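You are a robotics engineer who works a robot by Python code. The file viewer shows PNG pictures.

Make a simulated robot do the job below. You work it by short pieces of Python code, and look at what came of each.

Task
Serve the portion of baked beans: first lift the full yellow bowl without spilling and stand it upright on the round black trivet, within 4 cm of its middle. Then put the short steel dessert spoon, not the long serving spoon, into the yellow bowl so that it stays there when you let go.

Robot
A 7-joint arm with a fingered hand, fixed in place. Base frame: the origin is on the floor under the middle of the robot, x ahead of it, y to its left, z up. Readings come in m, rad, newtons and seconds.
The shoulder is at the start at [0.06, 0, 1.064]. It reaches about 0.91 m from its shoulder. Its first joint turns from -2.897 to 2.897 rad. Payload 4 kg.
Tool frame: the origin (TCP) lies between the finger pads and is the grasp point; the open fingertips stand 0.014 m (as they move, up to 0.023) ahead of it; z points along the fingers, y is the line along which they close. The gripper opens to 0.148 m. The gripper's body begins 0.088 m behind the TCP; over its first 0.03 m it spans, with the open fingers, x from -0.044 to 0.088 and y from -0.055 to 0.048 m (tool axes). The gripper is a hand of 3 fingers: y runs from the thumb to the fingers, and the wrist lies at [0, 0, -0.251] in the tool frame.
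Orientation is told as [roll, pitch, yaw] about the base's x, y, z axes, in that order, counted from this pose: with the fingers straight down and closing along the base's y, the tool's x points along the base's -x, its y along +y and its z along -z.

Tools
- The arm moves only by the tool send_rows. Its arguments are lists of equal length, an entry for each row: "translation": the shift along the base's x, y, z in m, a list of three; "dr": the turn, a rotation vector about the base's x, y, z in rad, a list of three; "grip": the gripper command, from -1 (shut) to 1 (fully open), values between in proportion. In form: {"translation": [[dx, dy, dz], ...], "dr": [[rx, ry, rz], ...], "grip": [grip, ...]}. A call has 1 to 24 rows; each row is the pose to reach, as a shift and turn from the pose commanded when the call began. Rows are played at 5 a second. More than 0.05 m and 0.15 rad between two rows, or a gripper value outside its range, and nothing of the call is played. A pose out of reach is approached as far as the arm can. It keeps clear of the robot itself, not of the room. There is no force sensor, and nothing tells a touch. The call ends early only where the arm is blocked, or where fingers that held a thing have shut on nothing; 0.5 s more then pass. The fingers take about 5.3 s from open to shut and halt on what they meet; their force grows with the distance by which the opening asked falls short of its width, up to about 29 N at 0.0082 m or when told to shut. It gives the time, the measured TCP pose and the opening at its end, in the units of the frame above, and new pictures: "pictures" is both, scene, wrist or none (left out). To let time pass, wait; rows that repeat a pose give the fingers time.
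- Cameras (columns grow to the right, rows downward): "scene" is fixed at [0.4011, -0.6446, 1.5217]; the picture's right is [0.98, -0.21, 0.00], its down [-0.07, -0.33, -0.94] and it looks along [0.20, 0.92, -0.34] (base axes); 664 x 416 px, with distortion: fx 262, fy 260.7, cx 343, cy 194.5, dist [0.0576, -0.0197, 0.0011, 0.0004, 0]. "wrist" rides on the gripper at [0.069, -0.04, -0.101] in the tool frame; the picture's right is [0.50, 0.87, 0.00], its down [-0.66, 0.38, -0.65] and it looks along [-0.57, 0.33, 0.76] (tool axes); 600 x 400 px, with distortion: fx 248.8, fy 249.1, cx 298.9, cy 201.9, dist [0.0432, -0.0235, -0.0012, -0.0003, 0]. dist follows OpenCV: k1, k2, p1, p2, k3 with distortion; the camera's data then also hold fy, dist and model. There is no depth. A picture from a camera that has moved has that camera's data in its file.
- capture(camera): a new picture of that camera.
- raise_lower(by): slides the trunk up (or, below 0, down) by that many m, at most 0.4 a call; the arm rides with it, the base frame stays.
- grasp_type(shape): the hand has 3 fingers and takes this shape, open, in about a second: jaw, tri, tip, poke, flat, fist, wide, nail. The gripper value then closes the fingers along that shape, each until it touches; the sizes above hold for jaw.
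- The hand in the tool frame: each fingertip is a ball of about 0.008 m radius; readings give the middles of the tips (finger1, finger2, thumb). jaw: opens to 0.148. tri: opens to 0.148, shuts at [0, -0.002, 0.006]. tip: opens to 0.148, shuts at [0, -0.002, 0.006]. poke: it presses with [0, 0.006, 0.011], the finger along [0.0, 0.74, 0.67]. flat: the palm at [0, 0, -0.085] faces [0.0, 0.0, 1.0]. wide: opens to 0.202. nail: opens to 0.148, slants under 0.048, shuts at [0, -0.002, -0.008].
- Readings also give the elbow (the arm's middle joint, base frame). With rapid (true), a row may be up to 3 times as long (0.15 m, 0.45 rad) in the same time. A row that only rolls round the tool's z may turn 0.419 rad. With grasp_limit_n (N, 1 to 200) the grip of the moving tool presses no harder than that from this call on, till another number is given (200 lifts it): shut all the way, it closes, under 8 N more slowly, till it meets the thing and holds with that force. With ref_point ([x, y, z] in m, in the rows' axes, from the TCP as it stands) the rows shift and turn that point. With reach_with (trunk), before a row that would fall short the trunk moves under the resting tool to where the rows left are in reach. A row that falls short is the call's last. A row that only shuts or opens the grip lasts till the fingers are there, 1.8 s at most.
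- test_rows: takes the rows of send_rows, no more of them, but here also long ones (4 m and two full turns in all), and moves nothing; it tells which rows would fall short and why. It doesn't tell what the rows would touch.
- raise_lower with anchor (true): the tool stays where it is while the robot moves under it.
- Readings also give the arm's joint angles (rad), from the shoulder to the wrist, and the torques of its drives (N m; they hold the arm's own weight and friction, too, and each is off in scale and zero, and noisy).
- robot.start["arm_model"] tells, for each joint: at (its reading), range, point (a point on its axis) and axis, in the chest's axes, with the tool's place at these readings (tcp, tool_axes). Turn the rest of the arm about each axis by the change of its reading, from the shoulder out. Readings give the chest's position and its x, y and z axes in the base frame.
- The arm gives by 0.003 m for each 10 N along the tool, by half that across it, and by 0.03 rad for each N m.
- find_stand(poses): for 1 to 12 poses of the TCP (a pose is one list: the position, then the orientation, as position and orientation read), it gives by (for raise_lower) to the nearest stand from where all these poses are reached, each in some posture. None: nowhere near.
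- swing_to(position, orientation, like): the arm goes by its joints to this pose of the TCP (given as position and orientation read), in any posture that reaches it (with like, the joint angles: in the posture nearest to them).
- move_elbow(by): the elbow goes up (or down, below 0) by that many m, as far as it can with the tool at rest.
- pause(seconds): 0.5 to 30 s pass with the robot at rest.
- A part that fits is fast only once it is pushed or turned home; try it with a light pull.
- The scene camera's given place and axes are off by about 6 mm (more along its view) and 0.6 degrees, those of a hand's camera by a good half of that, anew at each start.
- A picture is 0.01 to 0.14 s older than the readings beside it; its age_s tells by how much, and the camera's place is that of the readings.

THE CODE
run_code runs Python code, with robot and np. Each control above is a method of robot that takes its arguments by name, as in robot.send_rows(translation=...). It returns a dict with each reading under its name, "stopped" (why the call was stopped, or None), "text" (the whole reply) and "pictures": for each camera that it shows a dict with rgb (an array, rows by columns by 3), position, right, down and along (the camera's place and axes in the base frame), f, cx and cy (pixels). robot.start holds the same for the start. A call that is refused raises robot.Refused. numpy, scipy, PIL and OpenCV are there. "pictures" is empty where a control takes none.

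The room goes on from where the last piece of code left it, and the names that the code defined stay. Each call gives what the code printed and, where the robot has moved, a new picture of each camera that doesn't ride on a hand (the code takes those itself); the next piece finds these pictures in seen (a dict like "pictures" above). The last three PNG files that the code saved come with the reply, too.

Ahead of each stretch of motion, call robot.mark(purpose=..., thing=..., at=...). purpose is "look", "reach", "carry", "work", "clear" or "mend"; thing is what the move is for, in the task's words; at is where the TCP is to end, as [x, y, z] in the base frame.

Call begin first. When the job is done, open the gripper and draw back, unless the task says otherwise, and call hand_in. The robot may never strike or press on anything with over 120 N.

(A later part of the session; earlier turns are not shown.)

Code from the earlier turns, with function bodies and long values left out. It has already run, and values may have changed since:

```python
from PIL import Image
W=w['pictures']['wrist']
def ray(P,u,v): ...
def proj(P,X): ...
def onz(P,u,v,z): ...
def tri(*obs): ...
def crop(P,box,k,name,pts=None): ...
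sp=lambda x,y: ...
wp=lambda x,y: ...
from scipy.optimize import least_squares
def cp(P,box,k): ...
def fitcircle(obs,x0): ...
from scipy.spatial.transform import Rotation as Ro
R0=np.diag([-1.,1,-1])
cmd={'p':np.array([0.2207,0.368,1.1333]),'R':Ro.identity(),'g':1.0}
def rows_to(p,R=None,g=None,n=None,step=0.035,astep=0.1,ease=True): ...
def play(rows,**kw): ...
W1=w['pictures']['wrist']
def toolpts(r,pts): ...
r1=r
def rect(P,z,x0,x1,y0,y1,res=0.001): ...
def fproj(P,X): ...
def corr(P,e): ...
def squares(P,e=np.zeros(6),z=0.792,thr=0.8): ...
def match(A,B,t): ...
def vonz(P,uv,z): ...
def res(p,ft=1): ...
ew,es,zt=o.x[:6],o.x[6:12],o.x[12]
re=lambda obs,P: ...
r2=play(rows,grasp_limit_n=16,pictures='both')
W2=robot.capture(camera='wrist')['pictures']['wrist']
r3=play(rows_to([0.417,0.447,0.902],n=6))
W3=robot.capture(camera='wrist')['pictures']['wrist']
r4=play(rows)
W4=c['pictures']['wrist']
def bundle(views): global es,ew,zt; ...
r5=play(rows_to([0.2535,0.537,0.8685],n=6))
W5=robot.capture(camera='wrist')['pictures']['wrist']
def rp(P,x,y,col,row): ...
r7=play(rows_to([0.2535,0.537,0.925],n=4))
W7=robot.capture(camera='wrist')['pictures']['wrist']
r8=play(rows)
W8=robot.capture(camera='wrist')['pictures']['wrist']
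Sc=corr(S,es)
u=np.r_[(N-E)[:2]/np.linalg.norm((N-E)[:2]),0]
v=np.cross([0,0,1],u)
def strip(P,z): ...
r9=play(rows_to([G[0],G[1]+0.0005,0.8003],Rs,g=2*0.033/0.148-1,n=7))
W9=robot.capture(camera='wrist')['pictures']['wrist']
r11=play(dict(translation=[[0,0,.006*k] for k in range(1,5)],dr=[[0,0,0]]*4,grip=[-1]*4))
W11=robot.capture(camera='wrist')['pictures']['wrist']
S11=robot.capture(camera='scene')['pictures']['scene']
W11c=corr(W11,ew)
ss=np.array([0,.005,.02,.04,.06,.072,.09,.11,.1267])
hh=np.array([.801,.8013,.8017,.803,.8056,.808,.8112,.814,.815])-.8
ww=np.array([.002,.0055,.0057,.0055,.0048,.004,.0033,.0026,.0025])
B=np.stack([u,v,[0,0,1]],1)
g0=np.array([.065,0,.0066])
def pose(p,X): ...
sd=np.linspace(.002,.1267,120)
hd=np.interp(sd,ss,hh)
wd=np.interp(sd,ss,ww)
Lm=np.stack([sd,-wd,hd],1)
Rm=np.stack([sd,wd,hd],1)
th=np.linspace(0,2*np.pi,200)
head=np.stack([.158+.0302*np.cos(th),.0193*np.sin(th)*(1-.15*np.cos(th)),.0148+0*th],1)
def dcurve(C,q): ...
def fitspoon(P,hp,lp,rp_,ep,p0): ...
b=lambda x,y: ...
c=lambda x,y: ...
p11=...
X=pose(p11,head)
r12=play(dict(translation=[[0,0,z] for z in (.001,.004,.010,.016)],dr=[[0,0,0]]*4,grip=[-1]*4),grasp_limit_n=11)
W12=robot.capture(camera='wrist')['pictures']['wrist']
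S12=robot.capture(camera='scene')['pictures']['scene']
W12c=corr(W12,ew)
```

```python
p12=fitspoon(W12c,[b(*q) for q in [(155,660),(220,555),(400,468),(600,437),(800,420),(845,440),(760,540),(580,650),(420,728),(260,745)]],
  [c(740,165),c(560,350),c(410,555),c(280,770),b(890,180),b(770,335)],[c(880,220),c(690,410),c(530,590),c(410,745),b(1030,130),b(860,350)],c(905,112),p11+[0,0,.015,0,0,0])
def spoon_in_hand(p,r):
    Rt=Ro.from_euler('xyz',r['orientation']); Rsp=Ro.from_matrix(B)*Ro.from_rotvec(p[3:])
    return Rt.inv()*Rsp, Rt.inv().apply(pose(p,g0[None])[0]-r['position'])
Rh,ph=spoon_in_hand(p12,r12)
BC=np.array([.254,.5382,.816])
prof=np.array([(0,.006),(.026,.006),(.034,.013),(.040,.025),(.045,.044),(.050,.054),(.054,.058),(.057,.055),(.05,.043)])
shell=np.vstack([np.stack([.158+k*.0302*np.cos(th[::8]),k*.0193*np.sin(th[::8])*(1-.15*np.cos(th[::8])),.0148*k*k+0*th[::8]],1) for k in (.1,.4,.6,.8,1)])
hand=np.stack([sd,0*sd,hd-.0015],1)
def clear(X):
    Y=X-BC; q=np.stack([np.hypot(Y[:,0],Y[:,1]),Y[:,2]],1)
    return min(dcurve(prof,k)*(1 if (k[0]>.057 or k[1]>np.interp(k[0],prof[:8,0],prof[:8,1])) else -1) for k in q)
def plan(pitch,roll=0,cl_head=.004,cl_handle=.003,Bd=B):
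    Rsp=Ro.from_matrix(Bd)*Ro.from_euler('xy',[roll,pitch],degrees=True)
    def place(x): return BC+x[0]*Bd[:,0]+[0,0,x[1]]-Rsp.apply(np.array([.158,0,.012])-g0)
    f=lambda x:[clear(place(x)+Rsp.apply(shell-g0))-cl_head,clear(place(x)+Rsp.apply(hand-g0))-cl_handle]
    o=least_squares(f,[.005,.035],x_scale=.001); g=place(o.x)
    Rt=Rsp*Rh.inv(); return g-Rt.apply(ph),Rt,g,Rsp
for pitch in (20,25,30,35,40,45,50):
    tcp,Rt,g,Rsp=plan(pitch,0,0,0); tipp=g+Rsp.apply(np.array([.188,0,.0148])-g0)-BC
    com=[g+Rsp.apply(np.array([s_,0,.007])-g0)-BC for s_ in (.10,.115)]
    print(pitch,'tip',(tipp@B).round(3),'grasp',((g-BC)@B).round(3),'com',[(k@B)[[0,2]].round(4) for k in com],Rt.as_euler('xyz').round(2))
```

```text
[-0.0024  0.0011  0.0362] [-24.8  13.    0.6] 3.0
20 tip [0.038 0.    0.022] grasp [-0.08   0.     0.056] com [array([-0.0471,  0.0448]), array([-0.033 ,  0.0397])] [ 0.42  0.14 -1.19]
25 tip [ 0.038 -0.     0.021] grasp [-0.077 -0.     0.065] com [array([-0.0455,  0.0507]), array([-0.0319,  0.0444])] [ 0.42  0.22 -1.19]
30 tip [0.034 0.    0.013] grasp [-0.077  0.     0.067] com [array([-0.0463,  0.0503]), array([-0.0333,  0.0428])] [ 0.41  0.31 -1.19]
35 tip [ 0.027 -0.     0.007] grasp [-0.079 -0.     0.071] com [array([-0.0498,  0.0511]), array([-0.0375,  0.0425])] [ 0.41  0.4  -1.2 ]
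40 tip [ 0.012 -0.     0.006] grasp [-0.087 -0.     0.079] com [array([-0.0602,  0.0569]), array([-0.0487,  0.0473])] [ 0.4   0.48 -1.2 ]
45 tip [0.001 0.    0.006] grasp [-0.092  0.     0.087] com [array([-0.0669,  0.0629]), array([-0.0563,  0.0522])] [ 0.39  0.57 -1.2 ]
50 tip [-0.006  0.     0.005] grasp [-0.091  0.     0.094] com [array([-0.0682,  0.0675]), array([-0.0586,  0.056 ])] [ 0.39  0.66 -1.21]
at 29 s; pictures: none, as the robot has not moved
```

```python
tipm=np.array([.188,0,.0148])
def tcp_for(tip_u,tip_h,pitch,roll=-4,tip_v=0):
    Rsp=Ro.from_matrix(B)*Ro.from_euler('xy',[roll,pitch],degrees=True)
    g=BC+tip_u*u+tip_v*v+[0,0,tip_h]-Rsp.apply(tipm-g0); Rt=Rsp*Rh.inv(); return g-Rt.apply(ph),Rt
def spoon_at(p,Rt,X): return p+Rt.apply(ph+Rh.apply(X-g0))
pt,Rt=tcp_for(.005,.076,43)
n=22; rows=rows_to(pt,Rt,n=n)
sm=lambda k:(lambda k:3*k*k-2*k**3)(float(np.clip(k,0,1)))
for i,t in enumerate(rows['translation']):
    k=(i+1)/n; t[2]=float((pt[2]+.012-cmd['p'][2])*sm(k/.62)-.012*sm((k-.75)/.25))
    kk=sm((k-.06)/.94); t[0]=float((pt[0]-cmd['p'][0])*kk); t[1]=float((pt[1]-cmd['p'][1])*kk)
cl=[]
for t,d in zip(rows['translation'],rows['dr']):
    X=spoon_at(cmd['p']+t,Ro.from_rotvec(d)*cmd['R'],shell); cl.append(clear(X)); print(X[X[:,2].argmin()].round(3),round(cl[-1],3))
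tt=robot.test_rows(**rows);print(tt['text'])
print(robot.test_rows(**rows_to(*tcp_for(.028,.014,32)))['text'])
if 'every row' in tt['text'] and min(cl)>.02:
    robot.mark(purpose='carry',thing='short steel dessert spoon',at=tcp_for(.028,.014,32)[0].tolist())
    r13=play(rows)
    W13=robot.capture(camera='wrist')['pictures']['wrist'];S13=robot.capture(camera='scene')['pictures']['scene']
    X=spoon_at(np.array(r13['position']),Ro.from_euler('xyz',r13['orientation']),np.vstack([head[::8],Lm[::10],Rm[::10]]))
    crop(W13,(100,30,500,370),3,'w.png',fproj(corr(W13,ew),X))
    crop(S13,(205,175,315,275),10,'s.png')
```

```text
[0.602 0.227 0.818] 0.38
[0.6   0.226 0.823] 0.379
[0.595 0.231 0.831] 0.371
[0.585 0.24  0.84 ] 0.358
[0.571 0.252 0.852] 0.34
[0.554 0.265 0.864] 0.318
[0.535 0.282 0.876] 0.294
[0.513 0.302 0.888] 0.268
[0.495 0.319 0.899] 0.24
[0.469 0.34  0.908] 0.211
[0.443 0.363 0.916] 0.182
[0.418 0.387 0.92 ] 0.152
[0.392 0.412 0.921] 0.123
[0.372 0.429 0.919] 0.095
[0.348 0.452 0.916] 0.069
[0.324 0.471 0.913] 0.05
[0.304 0.49  0.91 ] 0.038
[0.287 0.507 0.906] 0.032
[0.276 0.514 0.901] 0.034
[0.265 0.525 0.897] 0.042
[0.259 0.531 0.893] 0.042
[0.256 0.534 0.892] 0.039
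every row is in reach
fingertips at the last pose, as now bent (base frame): [[0.224, 0.623, 0.979], [0.229, 0.612, 0.972], [0.209, 0.614, 0.97]]
every row is in reach
fingertips at the last pose, as now bent (base frame): [[0.228, 0.616, 0.897], [0.233, 0.604, 0.893], [0.213, 0.605, 0.889]]
time_s: 33.8
position: [0.221, 0.6211, 0.9659]
orientation: [0.337, 0.531, -1.18]
opening: 0.0072
shape: nail
fingertips: [[0.0069, 0.0072, -0.0091], [-0.0072, 0.007, -0.0084], [0.0, -0.0115, -0.0086]]
joint angles: [-1.408, 0.569, -0.141, 1.627, 0.304, 0.342, 0.759]
joint torques: [0.26, -11.11, 0.3, -4.93, 0.23, -0.71, 0.08]
elbow: [0.0976, 0.2077, 1.3272]
joints allow a turn about the tool's z of: [2.793, -4.887]
trunk travel left (down, up): [-0.499, 0.091]
chest position: [-0.001, 0.0004, 1.0638]
chest axes: [[1.0, 0.0, 0.0001], [0.0, 1.0, -0.0003], [-0.0001, 0.0003, 1.0]]
cmd [0.2211 0.6211 0.9654] [ 0.337  0.533 -1.184]
at 34 s; pictures: scene, w.png, s.png
```

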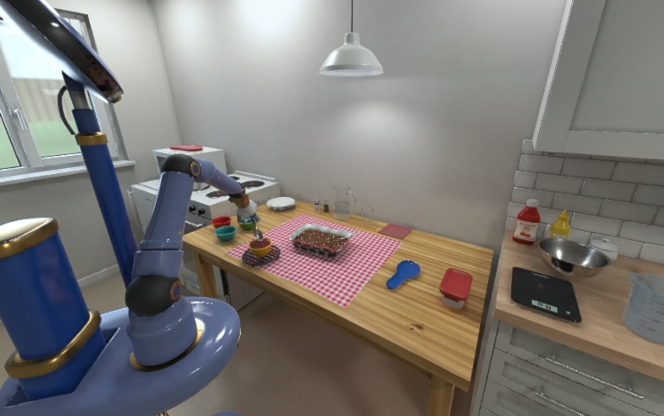

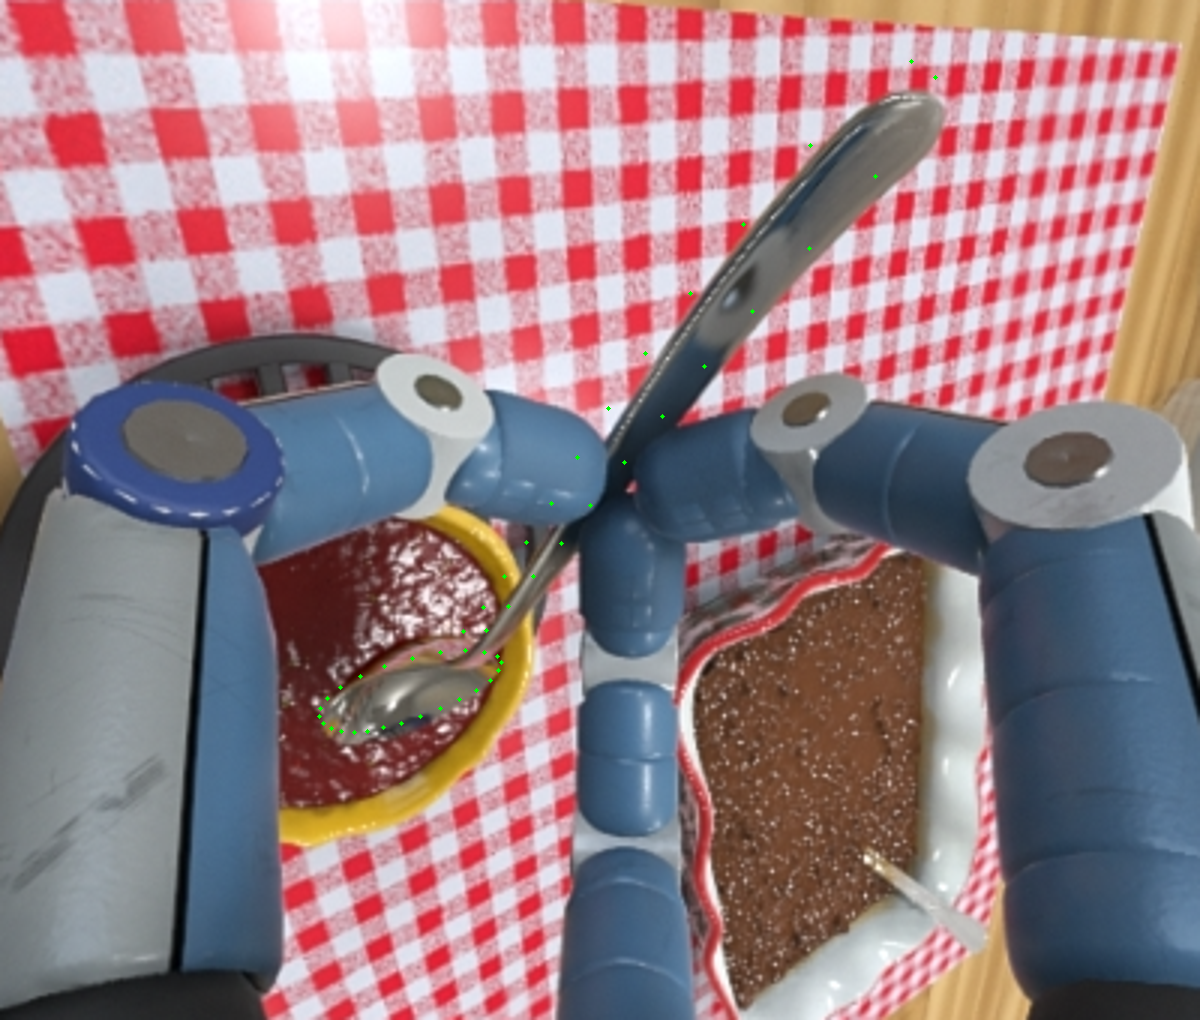

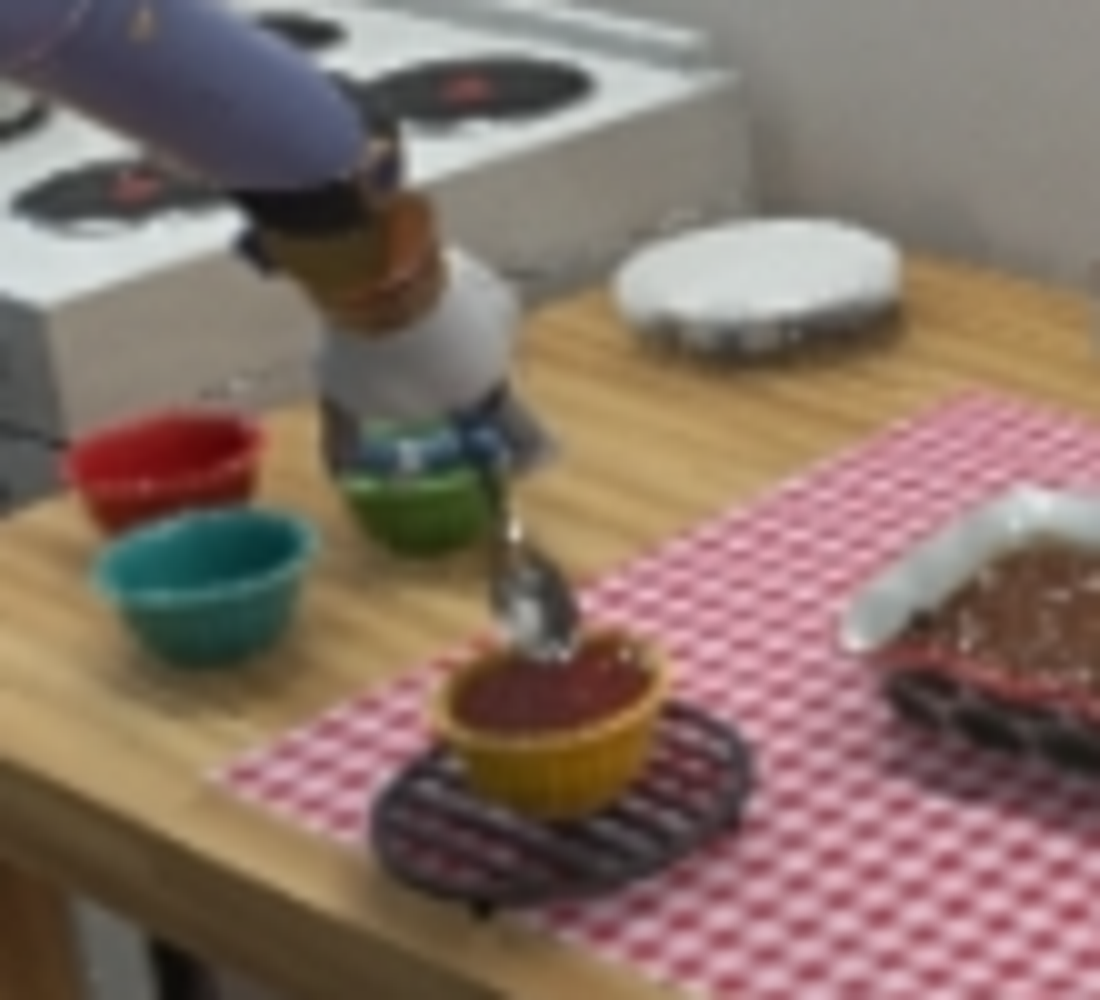

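```python
W13c=corr(W13,ew)
for P,r_ in ((W1,r1),(W2,r2),(W3,r3),(W4,r4),(W5,r5),(W7,r7),(W8,r8),(W9,r9),(W11,r11),(W12,r12),(W13,r13)):
    print((R0@Ro.from_euler('xyz',r_['orientation']).inv().apply(P['position']-np.array(r_['position']))).round(4))
camA=lambda P:np.stack([P['right'],P['down'],P['along']],1)
def held(P,X): return P['position']+(camA(P)@camA(W12c).T@(pose(p12,X)-W12c['position']).T).T
print('tip',(held(W13c,tipm[None])[0]-BC)@B,'grasp',(held(W13c,g0[None])[0]-BC)@B, (spoon_at(cmd['p'],cmd['R'],g0[None])[0]-BC)@B)
rim=BC+np.stack([.0564*np.cos(th[::5]),.0564*np.sin(th[::5]),.0562+0*th[::5]],1)
liq=BC+np.stack([.0465*np.cos(th[::5]),.0465*np.sin(th[::5]),.049+0*th[::5]],1)
X=held(W13c,np.vstack([head[::8],Lm[::10],Rm[::10]]))
crop(W13,(160,170,320,330),6,'w.png',fproj(W13c,np.vstack([rim,liq,X])))
crop(S13,(235,205,290,265),16,'s.png',fproj(Sc,np.vstack([rim,X])))
```

```text
[ 0.0694 -0.039  -0.1018]
[ 0.0682 -0.041  -0.1015]
[ 0.0692 -0.0422 -0.1017]
[ 0.0688 -0.0418 -0.101 ]
[ 0.0695 -0.0399 -0.1026]
[ 0.0693 -0.0398 -0.1032]
[ 0.0694 -0.0394 -0.1025]
[ 0.067  -0.0399 -0.1026]
[ 0.0673 -0.0392 -0.1025]
[ 0.0703 -0.0405 -0.1022]
[ 0.0688 -0.0385 -0.1029]
tip [0.00705611 0.00189721 0.07704864] grasp [-0.08866703  0.00088575  0.15471517] [-0.09053527 -0.000572    0.15390331]
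at 34 s; pictures: w.png, s.png
```

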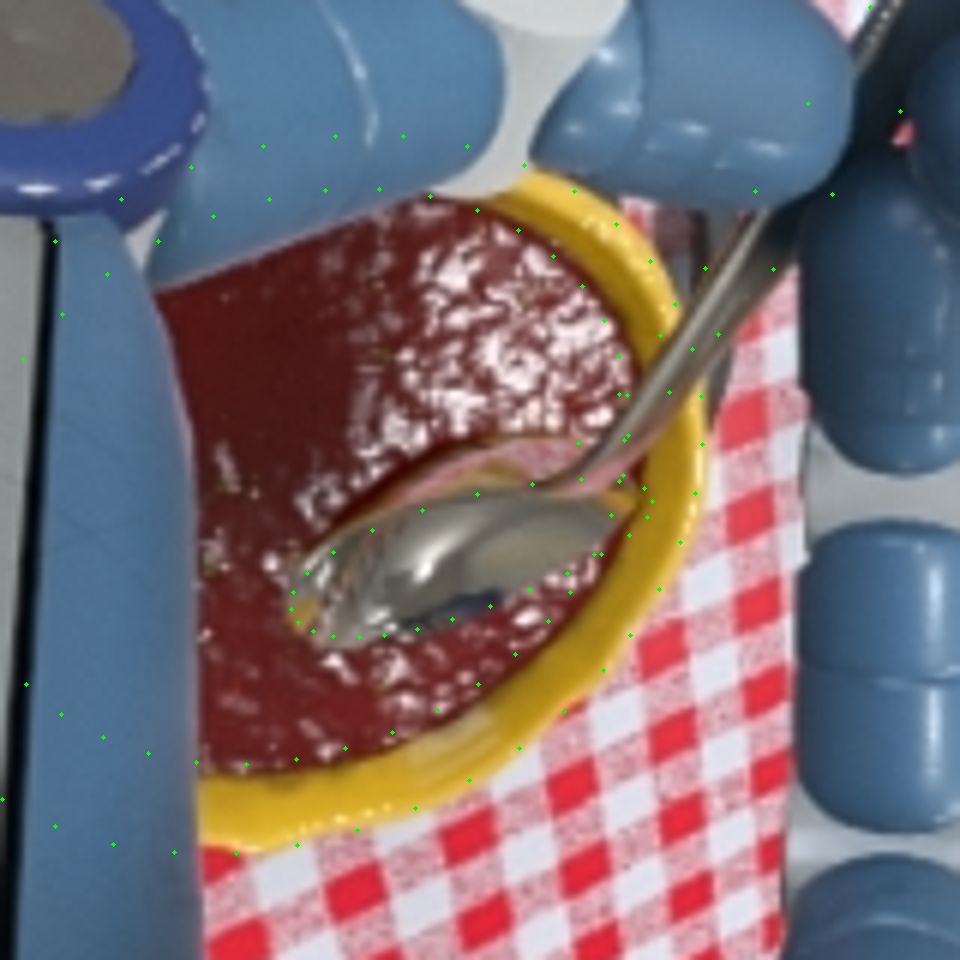

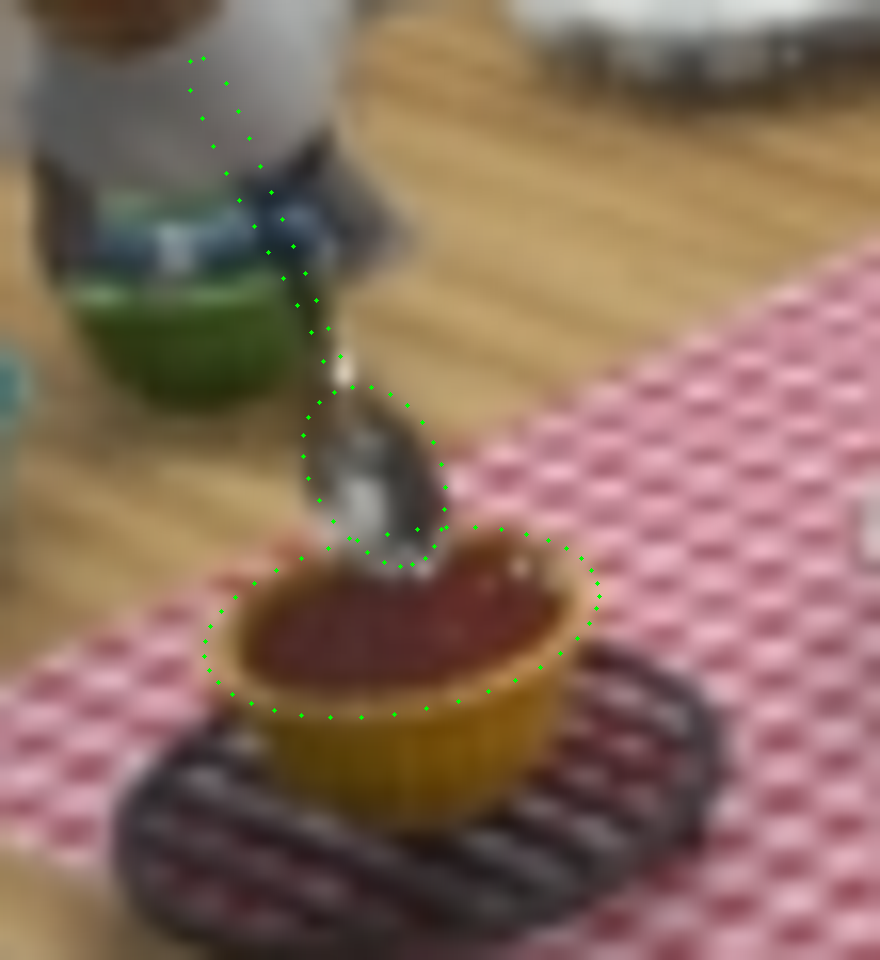

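```python
from scipy.interpolate import PchipInterpolator
kn=PchipInterpolator([0,4,11,17,20],[[.005,.076,43],[.005,.051,43],[.017,.028,39],[.026,.017,33.5],[.028,.015,32]])
rows=dict(translation=[],dr=[],grip=[])
for i in range(1,21):
    p,Rt=tcp_for(*kn(i),tip_v=-.001)
    rows['translation'].append((p-cmd['p']).tolist());rows['dr'].append((Rt*cmd['R'].inv()).as_rotvec().tolist());rows['grip'].append(-1.)
    if i%3==2: print(i,round(clear(spoon_at(p,Rt,shell)),4),round(clear(spoon_at(p,Rt,hand)),4))
robot.mark(purpose='carry',thing='short steel dessert spoon',at=p.tolist())
r14=play(rows)
W14=robot.capture(camera='wrist')['pictures']['wrist'];S14=robot.capture(camera='scene')['pictures']['scene'];W14c=corr(W14,ew)
X=held(W14c,np.vstack([head[::8],Lm[::10],Rm[::10]]))
crop(W14,(100,30,500,370),3,'w.png',fproj(W14c,np.vstack([rim,X])))
crop(S14,(225,200,300,275),13,'s.png')
```

```text
2 0.0288 0.0468
5 0.0202 0.0325
8 0.0189 0.0248
11 0.0199 0.0193
14 0.014 0.0123
17 0.0081 0.006
20 0.0053 0.0027
time_s: 38.3
position: [0.2239, 0.6104, 0.886]
orientation: [0.346, 0.341, -1.18]
opening: 0.0072
shape: nail
fingertips: [[0.0071, 0.0071, -0.0075], [-0.0061, 0.0077, -0.0096], [0.0, -0.0115, -0.0086]]
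joint angles: [-1.55, 0.744, -0.297, 1.562, 0.23, 0.394, 0.857]
joint torques: [0.86, -11.19, -1.05, -3.87, 0.11, -0.36, 0.11]
elbow: [0.0769, 0.2523, 1.2887]
joints allow a turn about the tool's z of: [2.618, -4.887]
trunk travel left (down, up): [-0.499, 0.091]
chest position: [-0.0009, 0.0004, 1.0638]
chest axes: [[1.0, 0.0001, 0.0], [-0.0001, 1.0, -0.0002], [0.0, 0.0002, 1.0]]
cmd [0.2247 0.6109 0.8851] [ 0.346  0.342 -1.18 ]
at 38 s; pictures: scene, w.png, s.png
```

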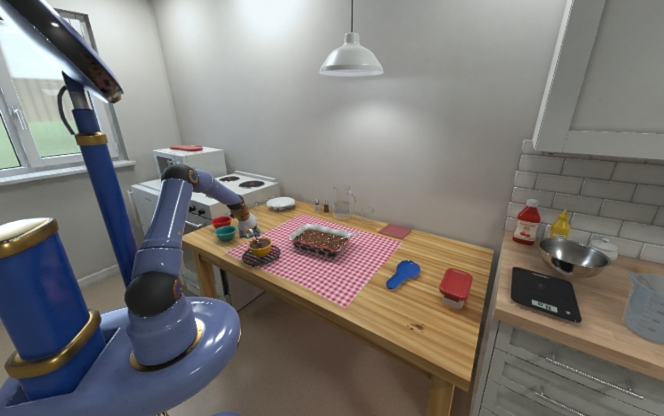

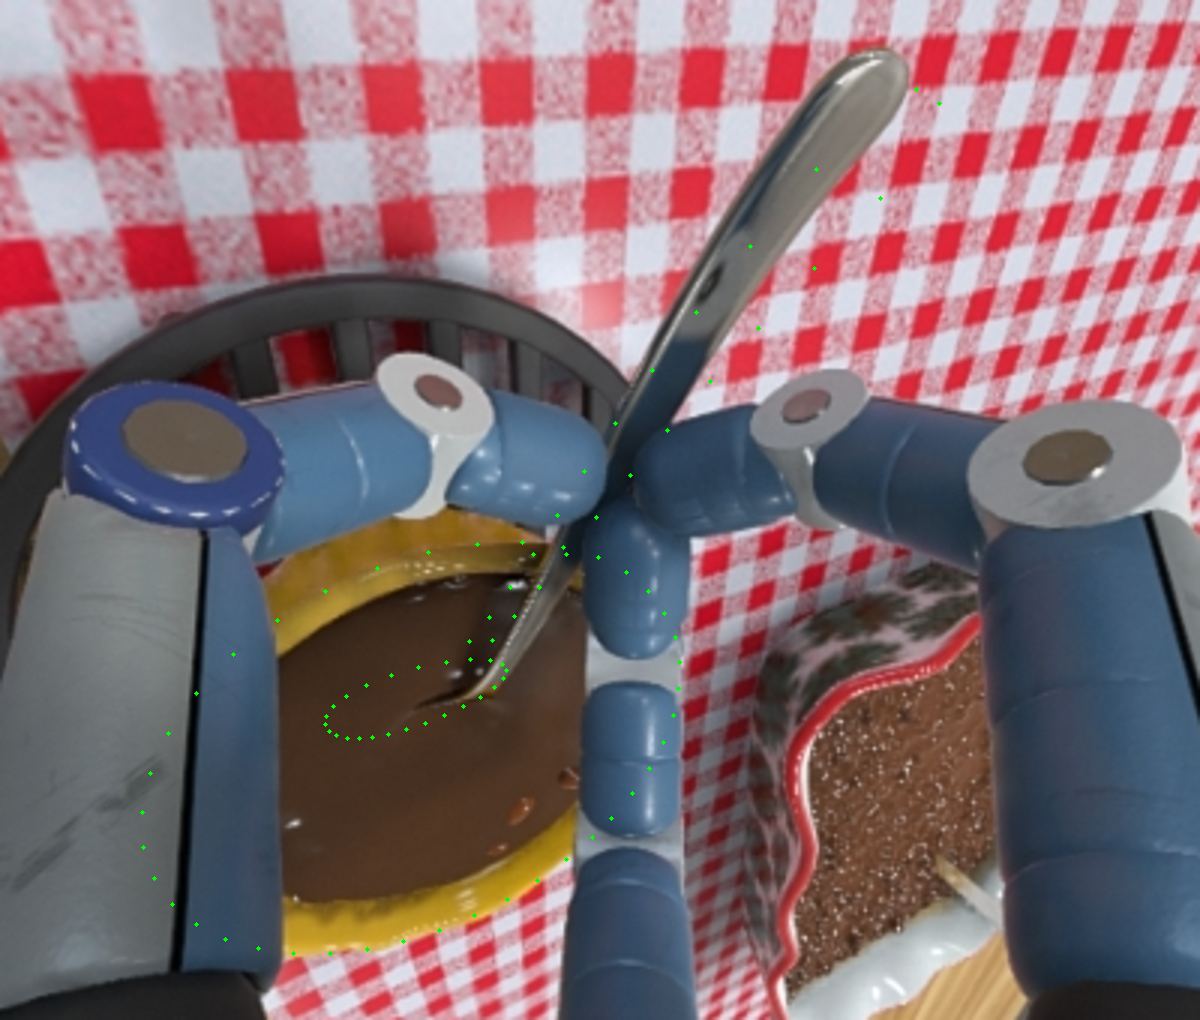

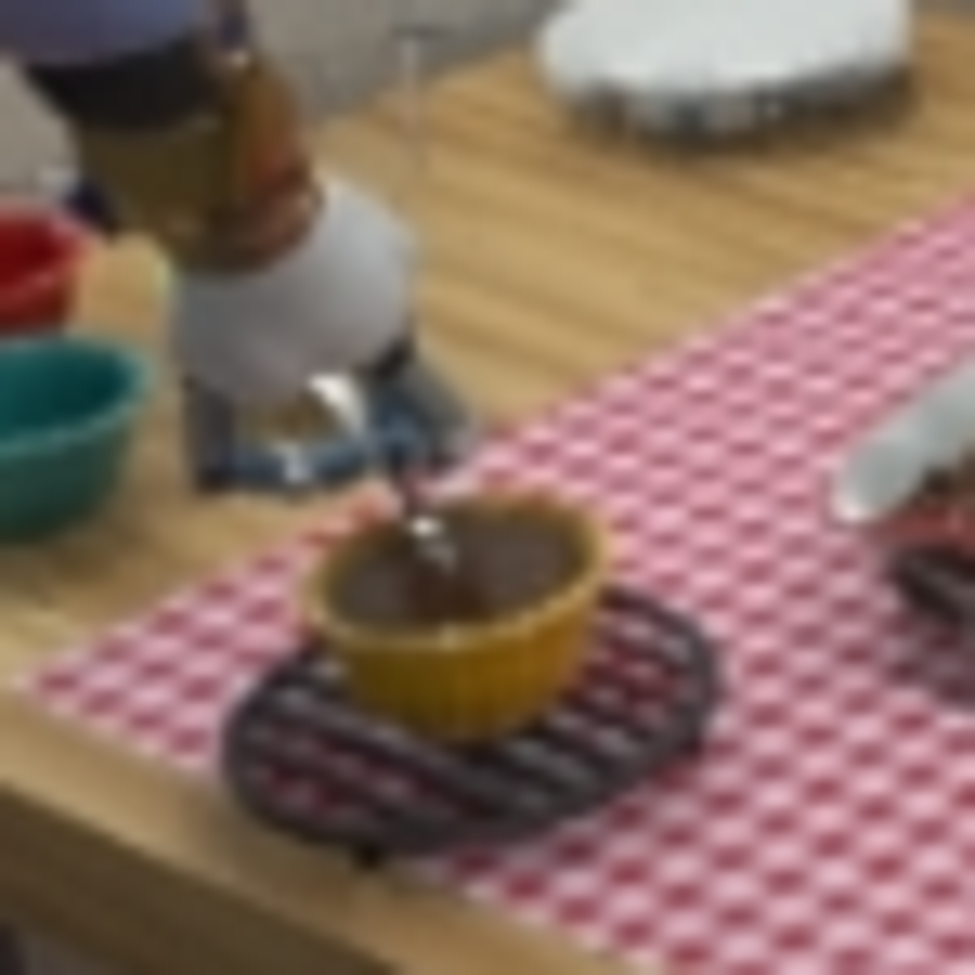

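```python
crop(W14,(195,195,305,275),12,'b.png')
crop(W14,(260,35,420,215),6,'c.png')
```

```text
at 38 s; pictures: b.png, c.png
```

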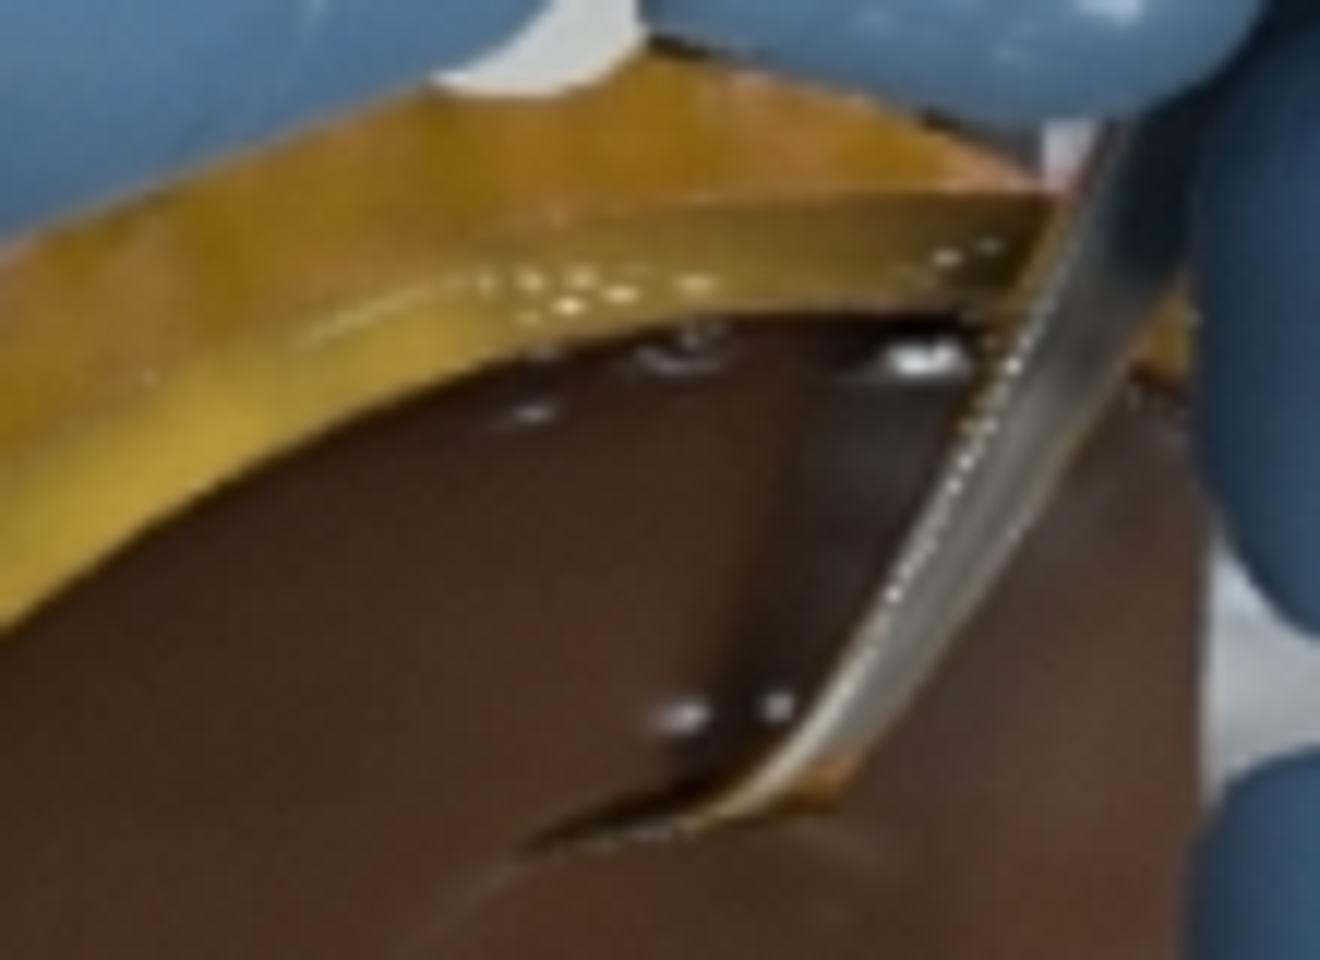

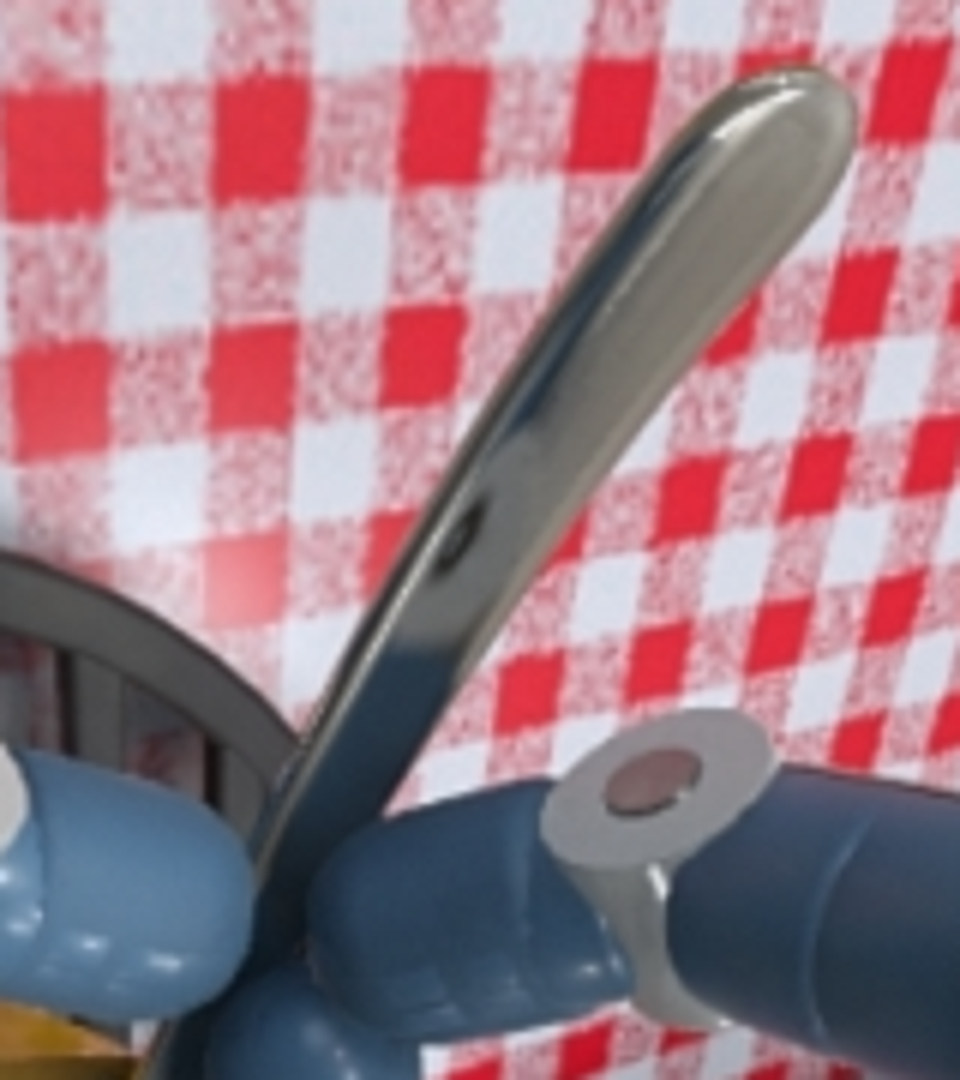

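```python
b=lambda x,y:np.array(cp(0,(195,195),12)(x,y)[1:]); c=lambda x,y:np.array(cp(0,(260,35),6)(x,y)[1:])
def fit2(P,hp,lp,rp_,ep,p0,sg=.001):
    def res(p):
        H,L,R=[fproj(P,pose(p,X)) for X in (head,Lm,Rm)]
        return np.r_[[dcurve(H,q) for q in hp],[dcurve(L,q) for q in lp],[dcurve(R,q) for q in rp_],fproj(P,pose(p,np.array([[.002,0,.001]])))[0]-ep,(p[:3]-p0[:3])/sg]
    o=least_squares(res,p0,x_scale=[.001]*3+[.02]*3); print(o.x[:3].round(4),np.degrees(o.x[3:]).round(1),np.abs(o.fun).max().round(1)); return o.x
p14=fit2(W12c,[b(540,850),b(680,825)],[c(690,125),c(560,300),c(420,520),c(310,750),b(950,450),b(830,660)],[c(830,175),c(690,365),c(540,575),c(405,780),b(1060,470),b(900,715)],c(825,75),p12,sg=.0005)
held14=lambda X:W14c['position']+(camA(W14c)@camA(W12c).T@(pose(p14,X)-W12c['position']).T).T
for nm,q in (('end',[.002,0,.001]),('grasp',g0),('s.095',[.095,0,.0105]),('com.10',[.10,0,.007]),('com.115',[.115,0,.007]),('neck',[.127,0,.015]),('tip',tipm)):
    print(nm,((held14(np.array([q]))[0]-BC)@B).round(4))
print(clear(held14(shell)),clear(held14(hand)))
crop(W14,(100,30,500,370),3,'w.png',fproj(W14c,held14(np.vstack([head[::8],Lm[::10],Rm[::10]]))))
```

```text
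[-0.0041  0.0009  0.0372] [-26.2  15.4   8.6] 8.5
end [-0.1357 -0.0121  0.104 ]
grasp [-0.0805 -0.0028  0.0744]
s.095 [-0.0536  0.0018  0.0614]
com.10 [-0.0513  0.0021  0.0558]
com.115 [-0.0389  0.0041  0.0476]
neck [-0.0247  0.0067  0.0478]
tip [0.0257 0.0151 0.0145]
0.003454782970481602 0.003167087577731367
at 38 s; pictures: w.png
```

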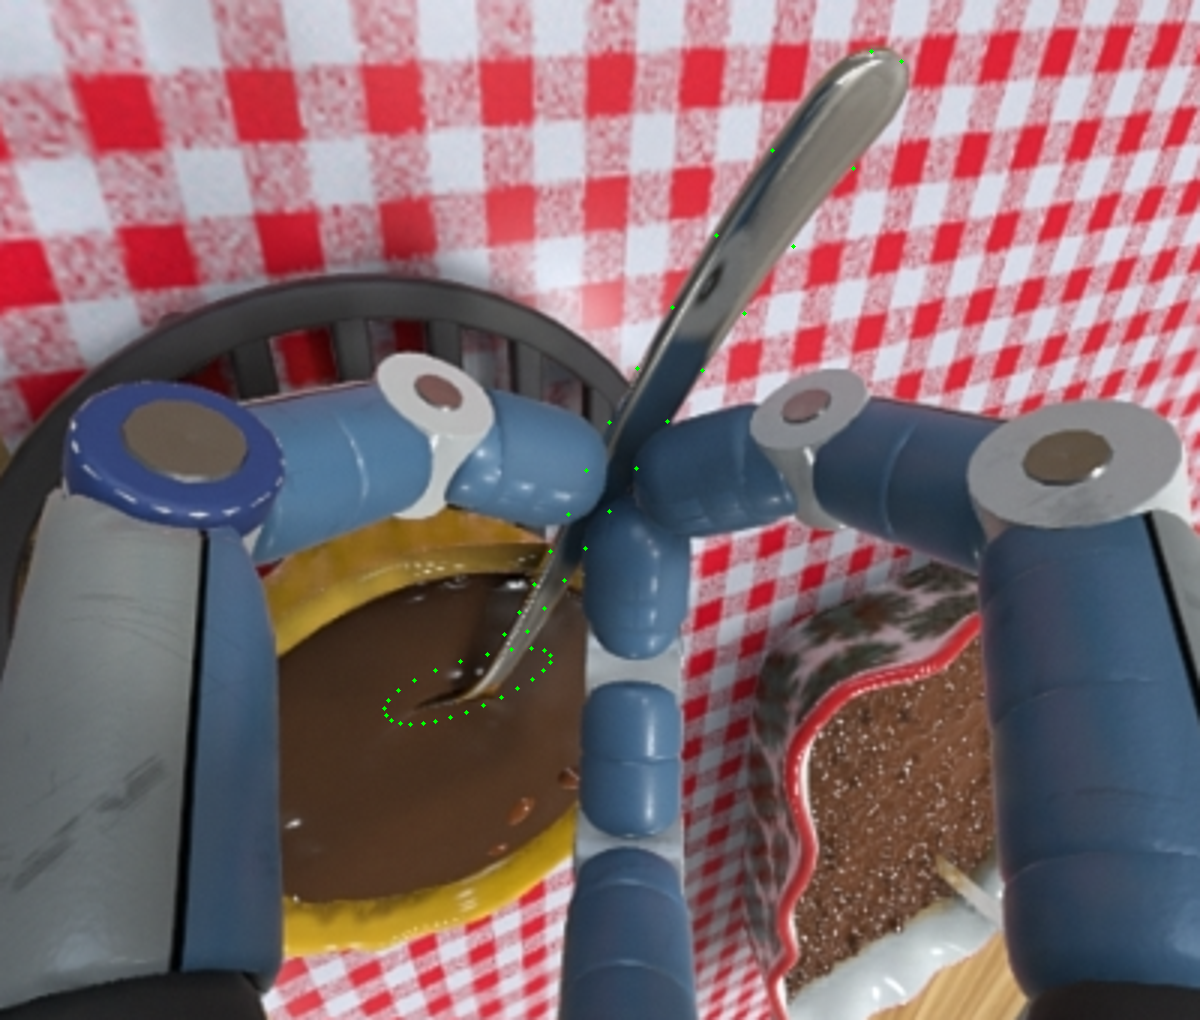

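```python
def fit3(P,nk,lp,rp_,ep,p0,sg=.001):
    def res(p):
        L,R=[fproj(P,pose(p,X)) for X in (Lm,Rm)]
        return np.r_[fproj(P,pose(p,np.array([[.128,0,.0148]])))[0]-nk,[dcurve(L,q) for q in lp],[dcurve(R,q) for q in rp_],fproj(P,pose(p,np.array([[.002,0,.001]])))[0]-ep,(p[:3]-p0[:3])/sg]
    o=least_squares(res,p0,x_scale=[.001]*3+[.02]*3); print(o.x[:3].round(4),np.degrees(o.x[3:]).round(1),np.abs(o.fun).max().round(1)); return o.x
p14=fit3(W12c,b(780,812),[c(690,125),c(560,300),c(420,520),c(310,750),b(950,450),b(830,660)],[c(830,175),c(690,365),c(540,575),c(405,780),b(1060,470),b(900,715)],c(825,75),p12,sg=.0007)
for nm,q in (('end',[.002,0,.001]),('grasp',g0),('s.095',[.095,0,.0105]),('com.10',[.10,0,.007]),('com.115',[.115,0,.007]),('neck',[.127,0,.015]),('tip',tipm)):
    print(nm,((held14(np.array([q]))[0]-BC)@B).round(4))
print(clear(held14(shell)),clear(held14(hand)))
crop(W14,(100,30,500,370),3,'w.png',fproj(W14c,held14(np.vstack([head[::8],Lm[::10],Rm[::10]]))))
crop(S14,(235,215,290,265),18,'s.png',fproj(Sc,held14(np.vstack([head[::8],Lm[::10],Rm[::10]]))))
```

```text
[-0.003   0.0018  0.0365] [-23.3   5.6   3.1] 1.6
end [-0.1393 -0.0037  0.0945]
grasp [-0.0796 -0.0018  0.0738]
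s.095 [-0.0507 -0.0009  0.0651]
com.10 [-0.0475 -0.0009  0.0598]
com.115 [-0.0339 -0.0005  0.0537]
neck [-0.0196  0.0002  0.056 ]
tip [0.0359 0.0017 0.0309]
0.00522835740062326 0.00761487672306885
at 38 s; pictures: w.png, s.png
```

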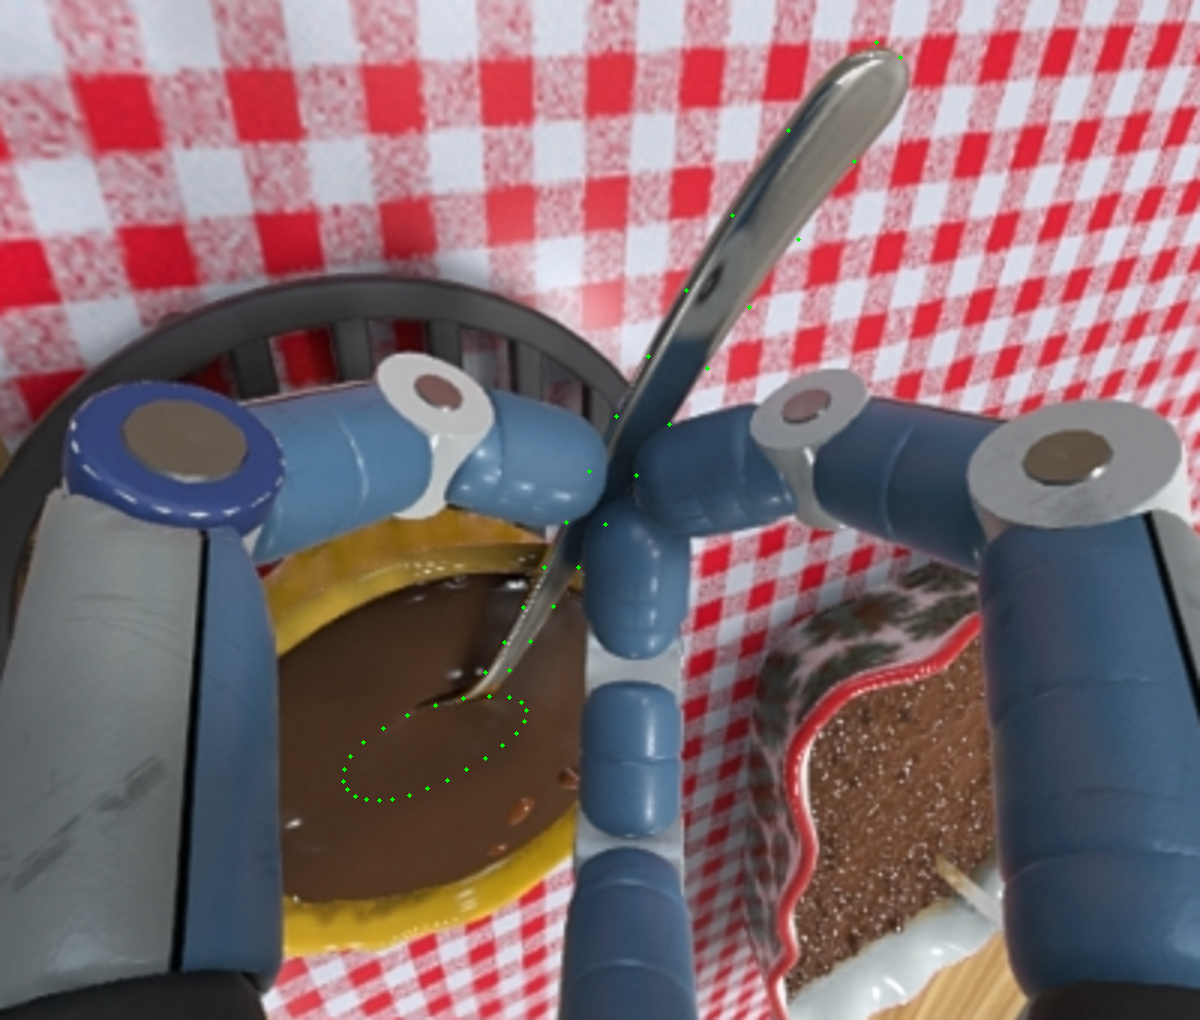

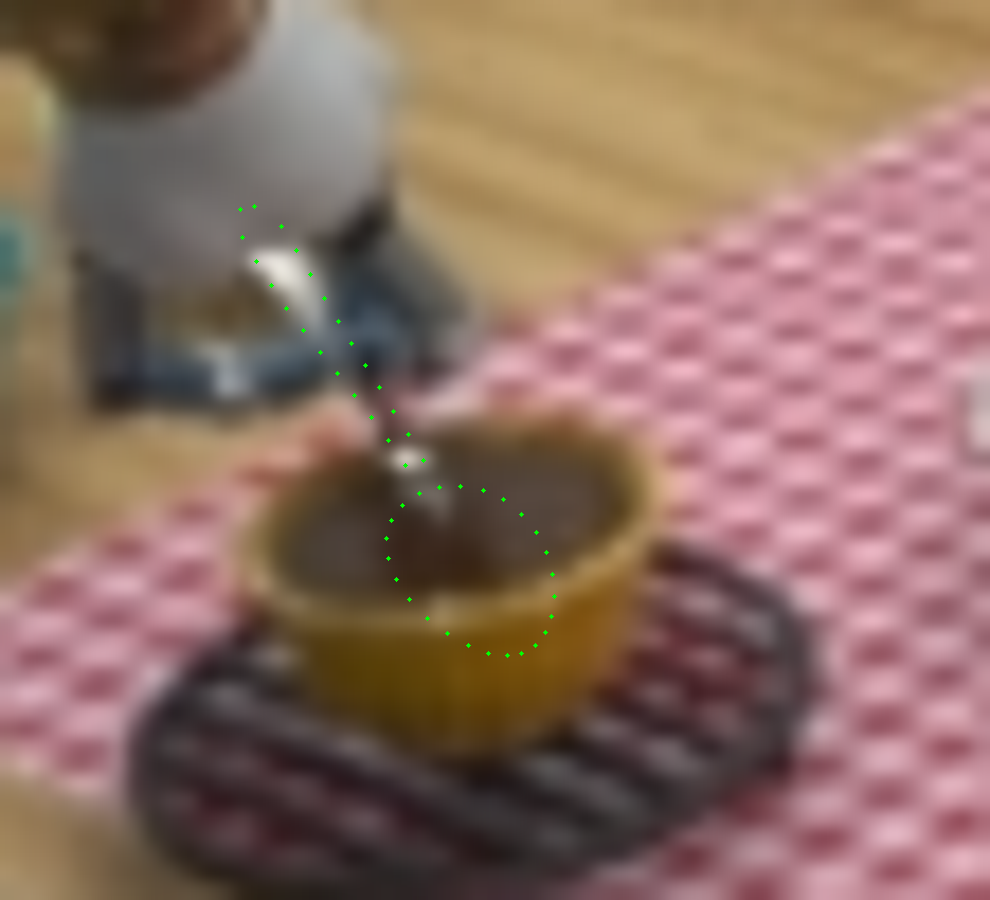

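```python
dR=Ro.from_rotvec(v*np.radians(4)); gpt=cmd['p']+cmd['R'].apply(ph)
pt=gpt+[0,0,-.0062]-(dR*cmd['R']).apply(ph)
robot.mark(purpose='carry',thing='short steel dessert spoon',at=pt.tolist())
r15=play(rows_to(pt,dR*cmd['R'],n=8))
W15=robot.capture(camera='wrist')['pictures']['wrist'];S15=robot.capture(camera='scene')['pictures']['scene'];W15c=corr(W15,ew)
heldp=lambda P,p,X:P['position']+(camA(P)@camA(W12c).T@(pose(p,X)-W12c['position']).T).T
crop(W15,(100,30,500,370),3,'w.png',fproj(W15c,np.vstack([rim,heldp(W15c,p14,np.vstack([head[::8],Lm[::10],Rm[::10]]))])))
crop(S15,(225,200,300,275),13,'s.png')
```

```text
time_s: 40.6
position: [0.2226, 0.6118, 0.8802]
orientation: [0.34, 0.411, -1.177]
opening: 0.0072
shape: nail
fingertips: [[0.0071, 0.0071, -0.0075], [-0.0061, 0.0077, -0.0096], [0.0, -0.0115, -0.0086]]
joint angles: [-1.471, 0.726, -0.204, 1.62, 0.269, 0.288, 0.796]
joint torques: [0.92, -10.92, -0.68, -4.08, 0.18, -0.41, 0.15]
elbow: [0.0936, 0.2478, 1.2941]
joints allow a turn about the tool's z of: [2.793, -4.887]
trunk travel left (down, up): [-0.499, 0.091]
chest position: [-0.0011, 0.0004, 1.0638]
chest axes: [[1.0, 0.0, 0.0002], [0.0, 1.0, -0.0003], [-0.0002, 0.0003, 1.0]]
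cmd [0.2246 0.6112 0.8788] [ 0.343  0.411 -1.181]
at 41 s; pictures: scene, w.png, s.png
```

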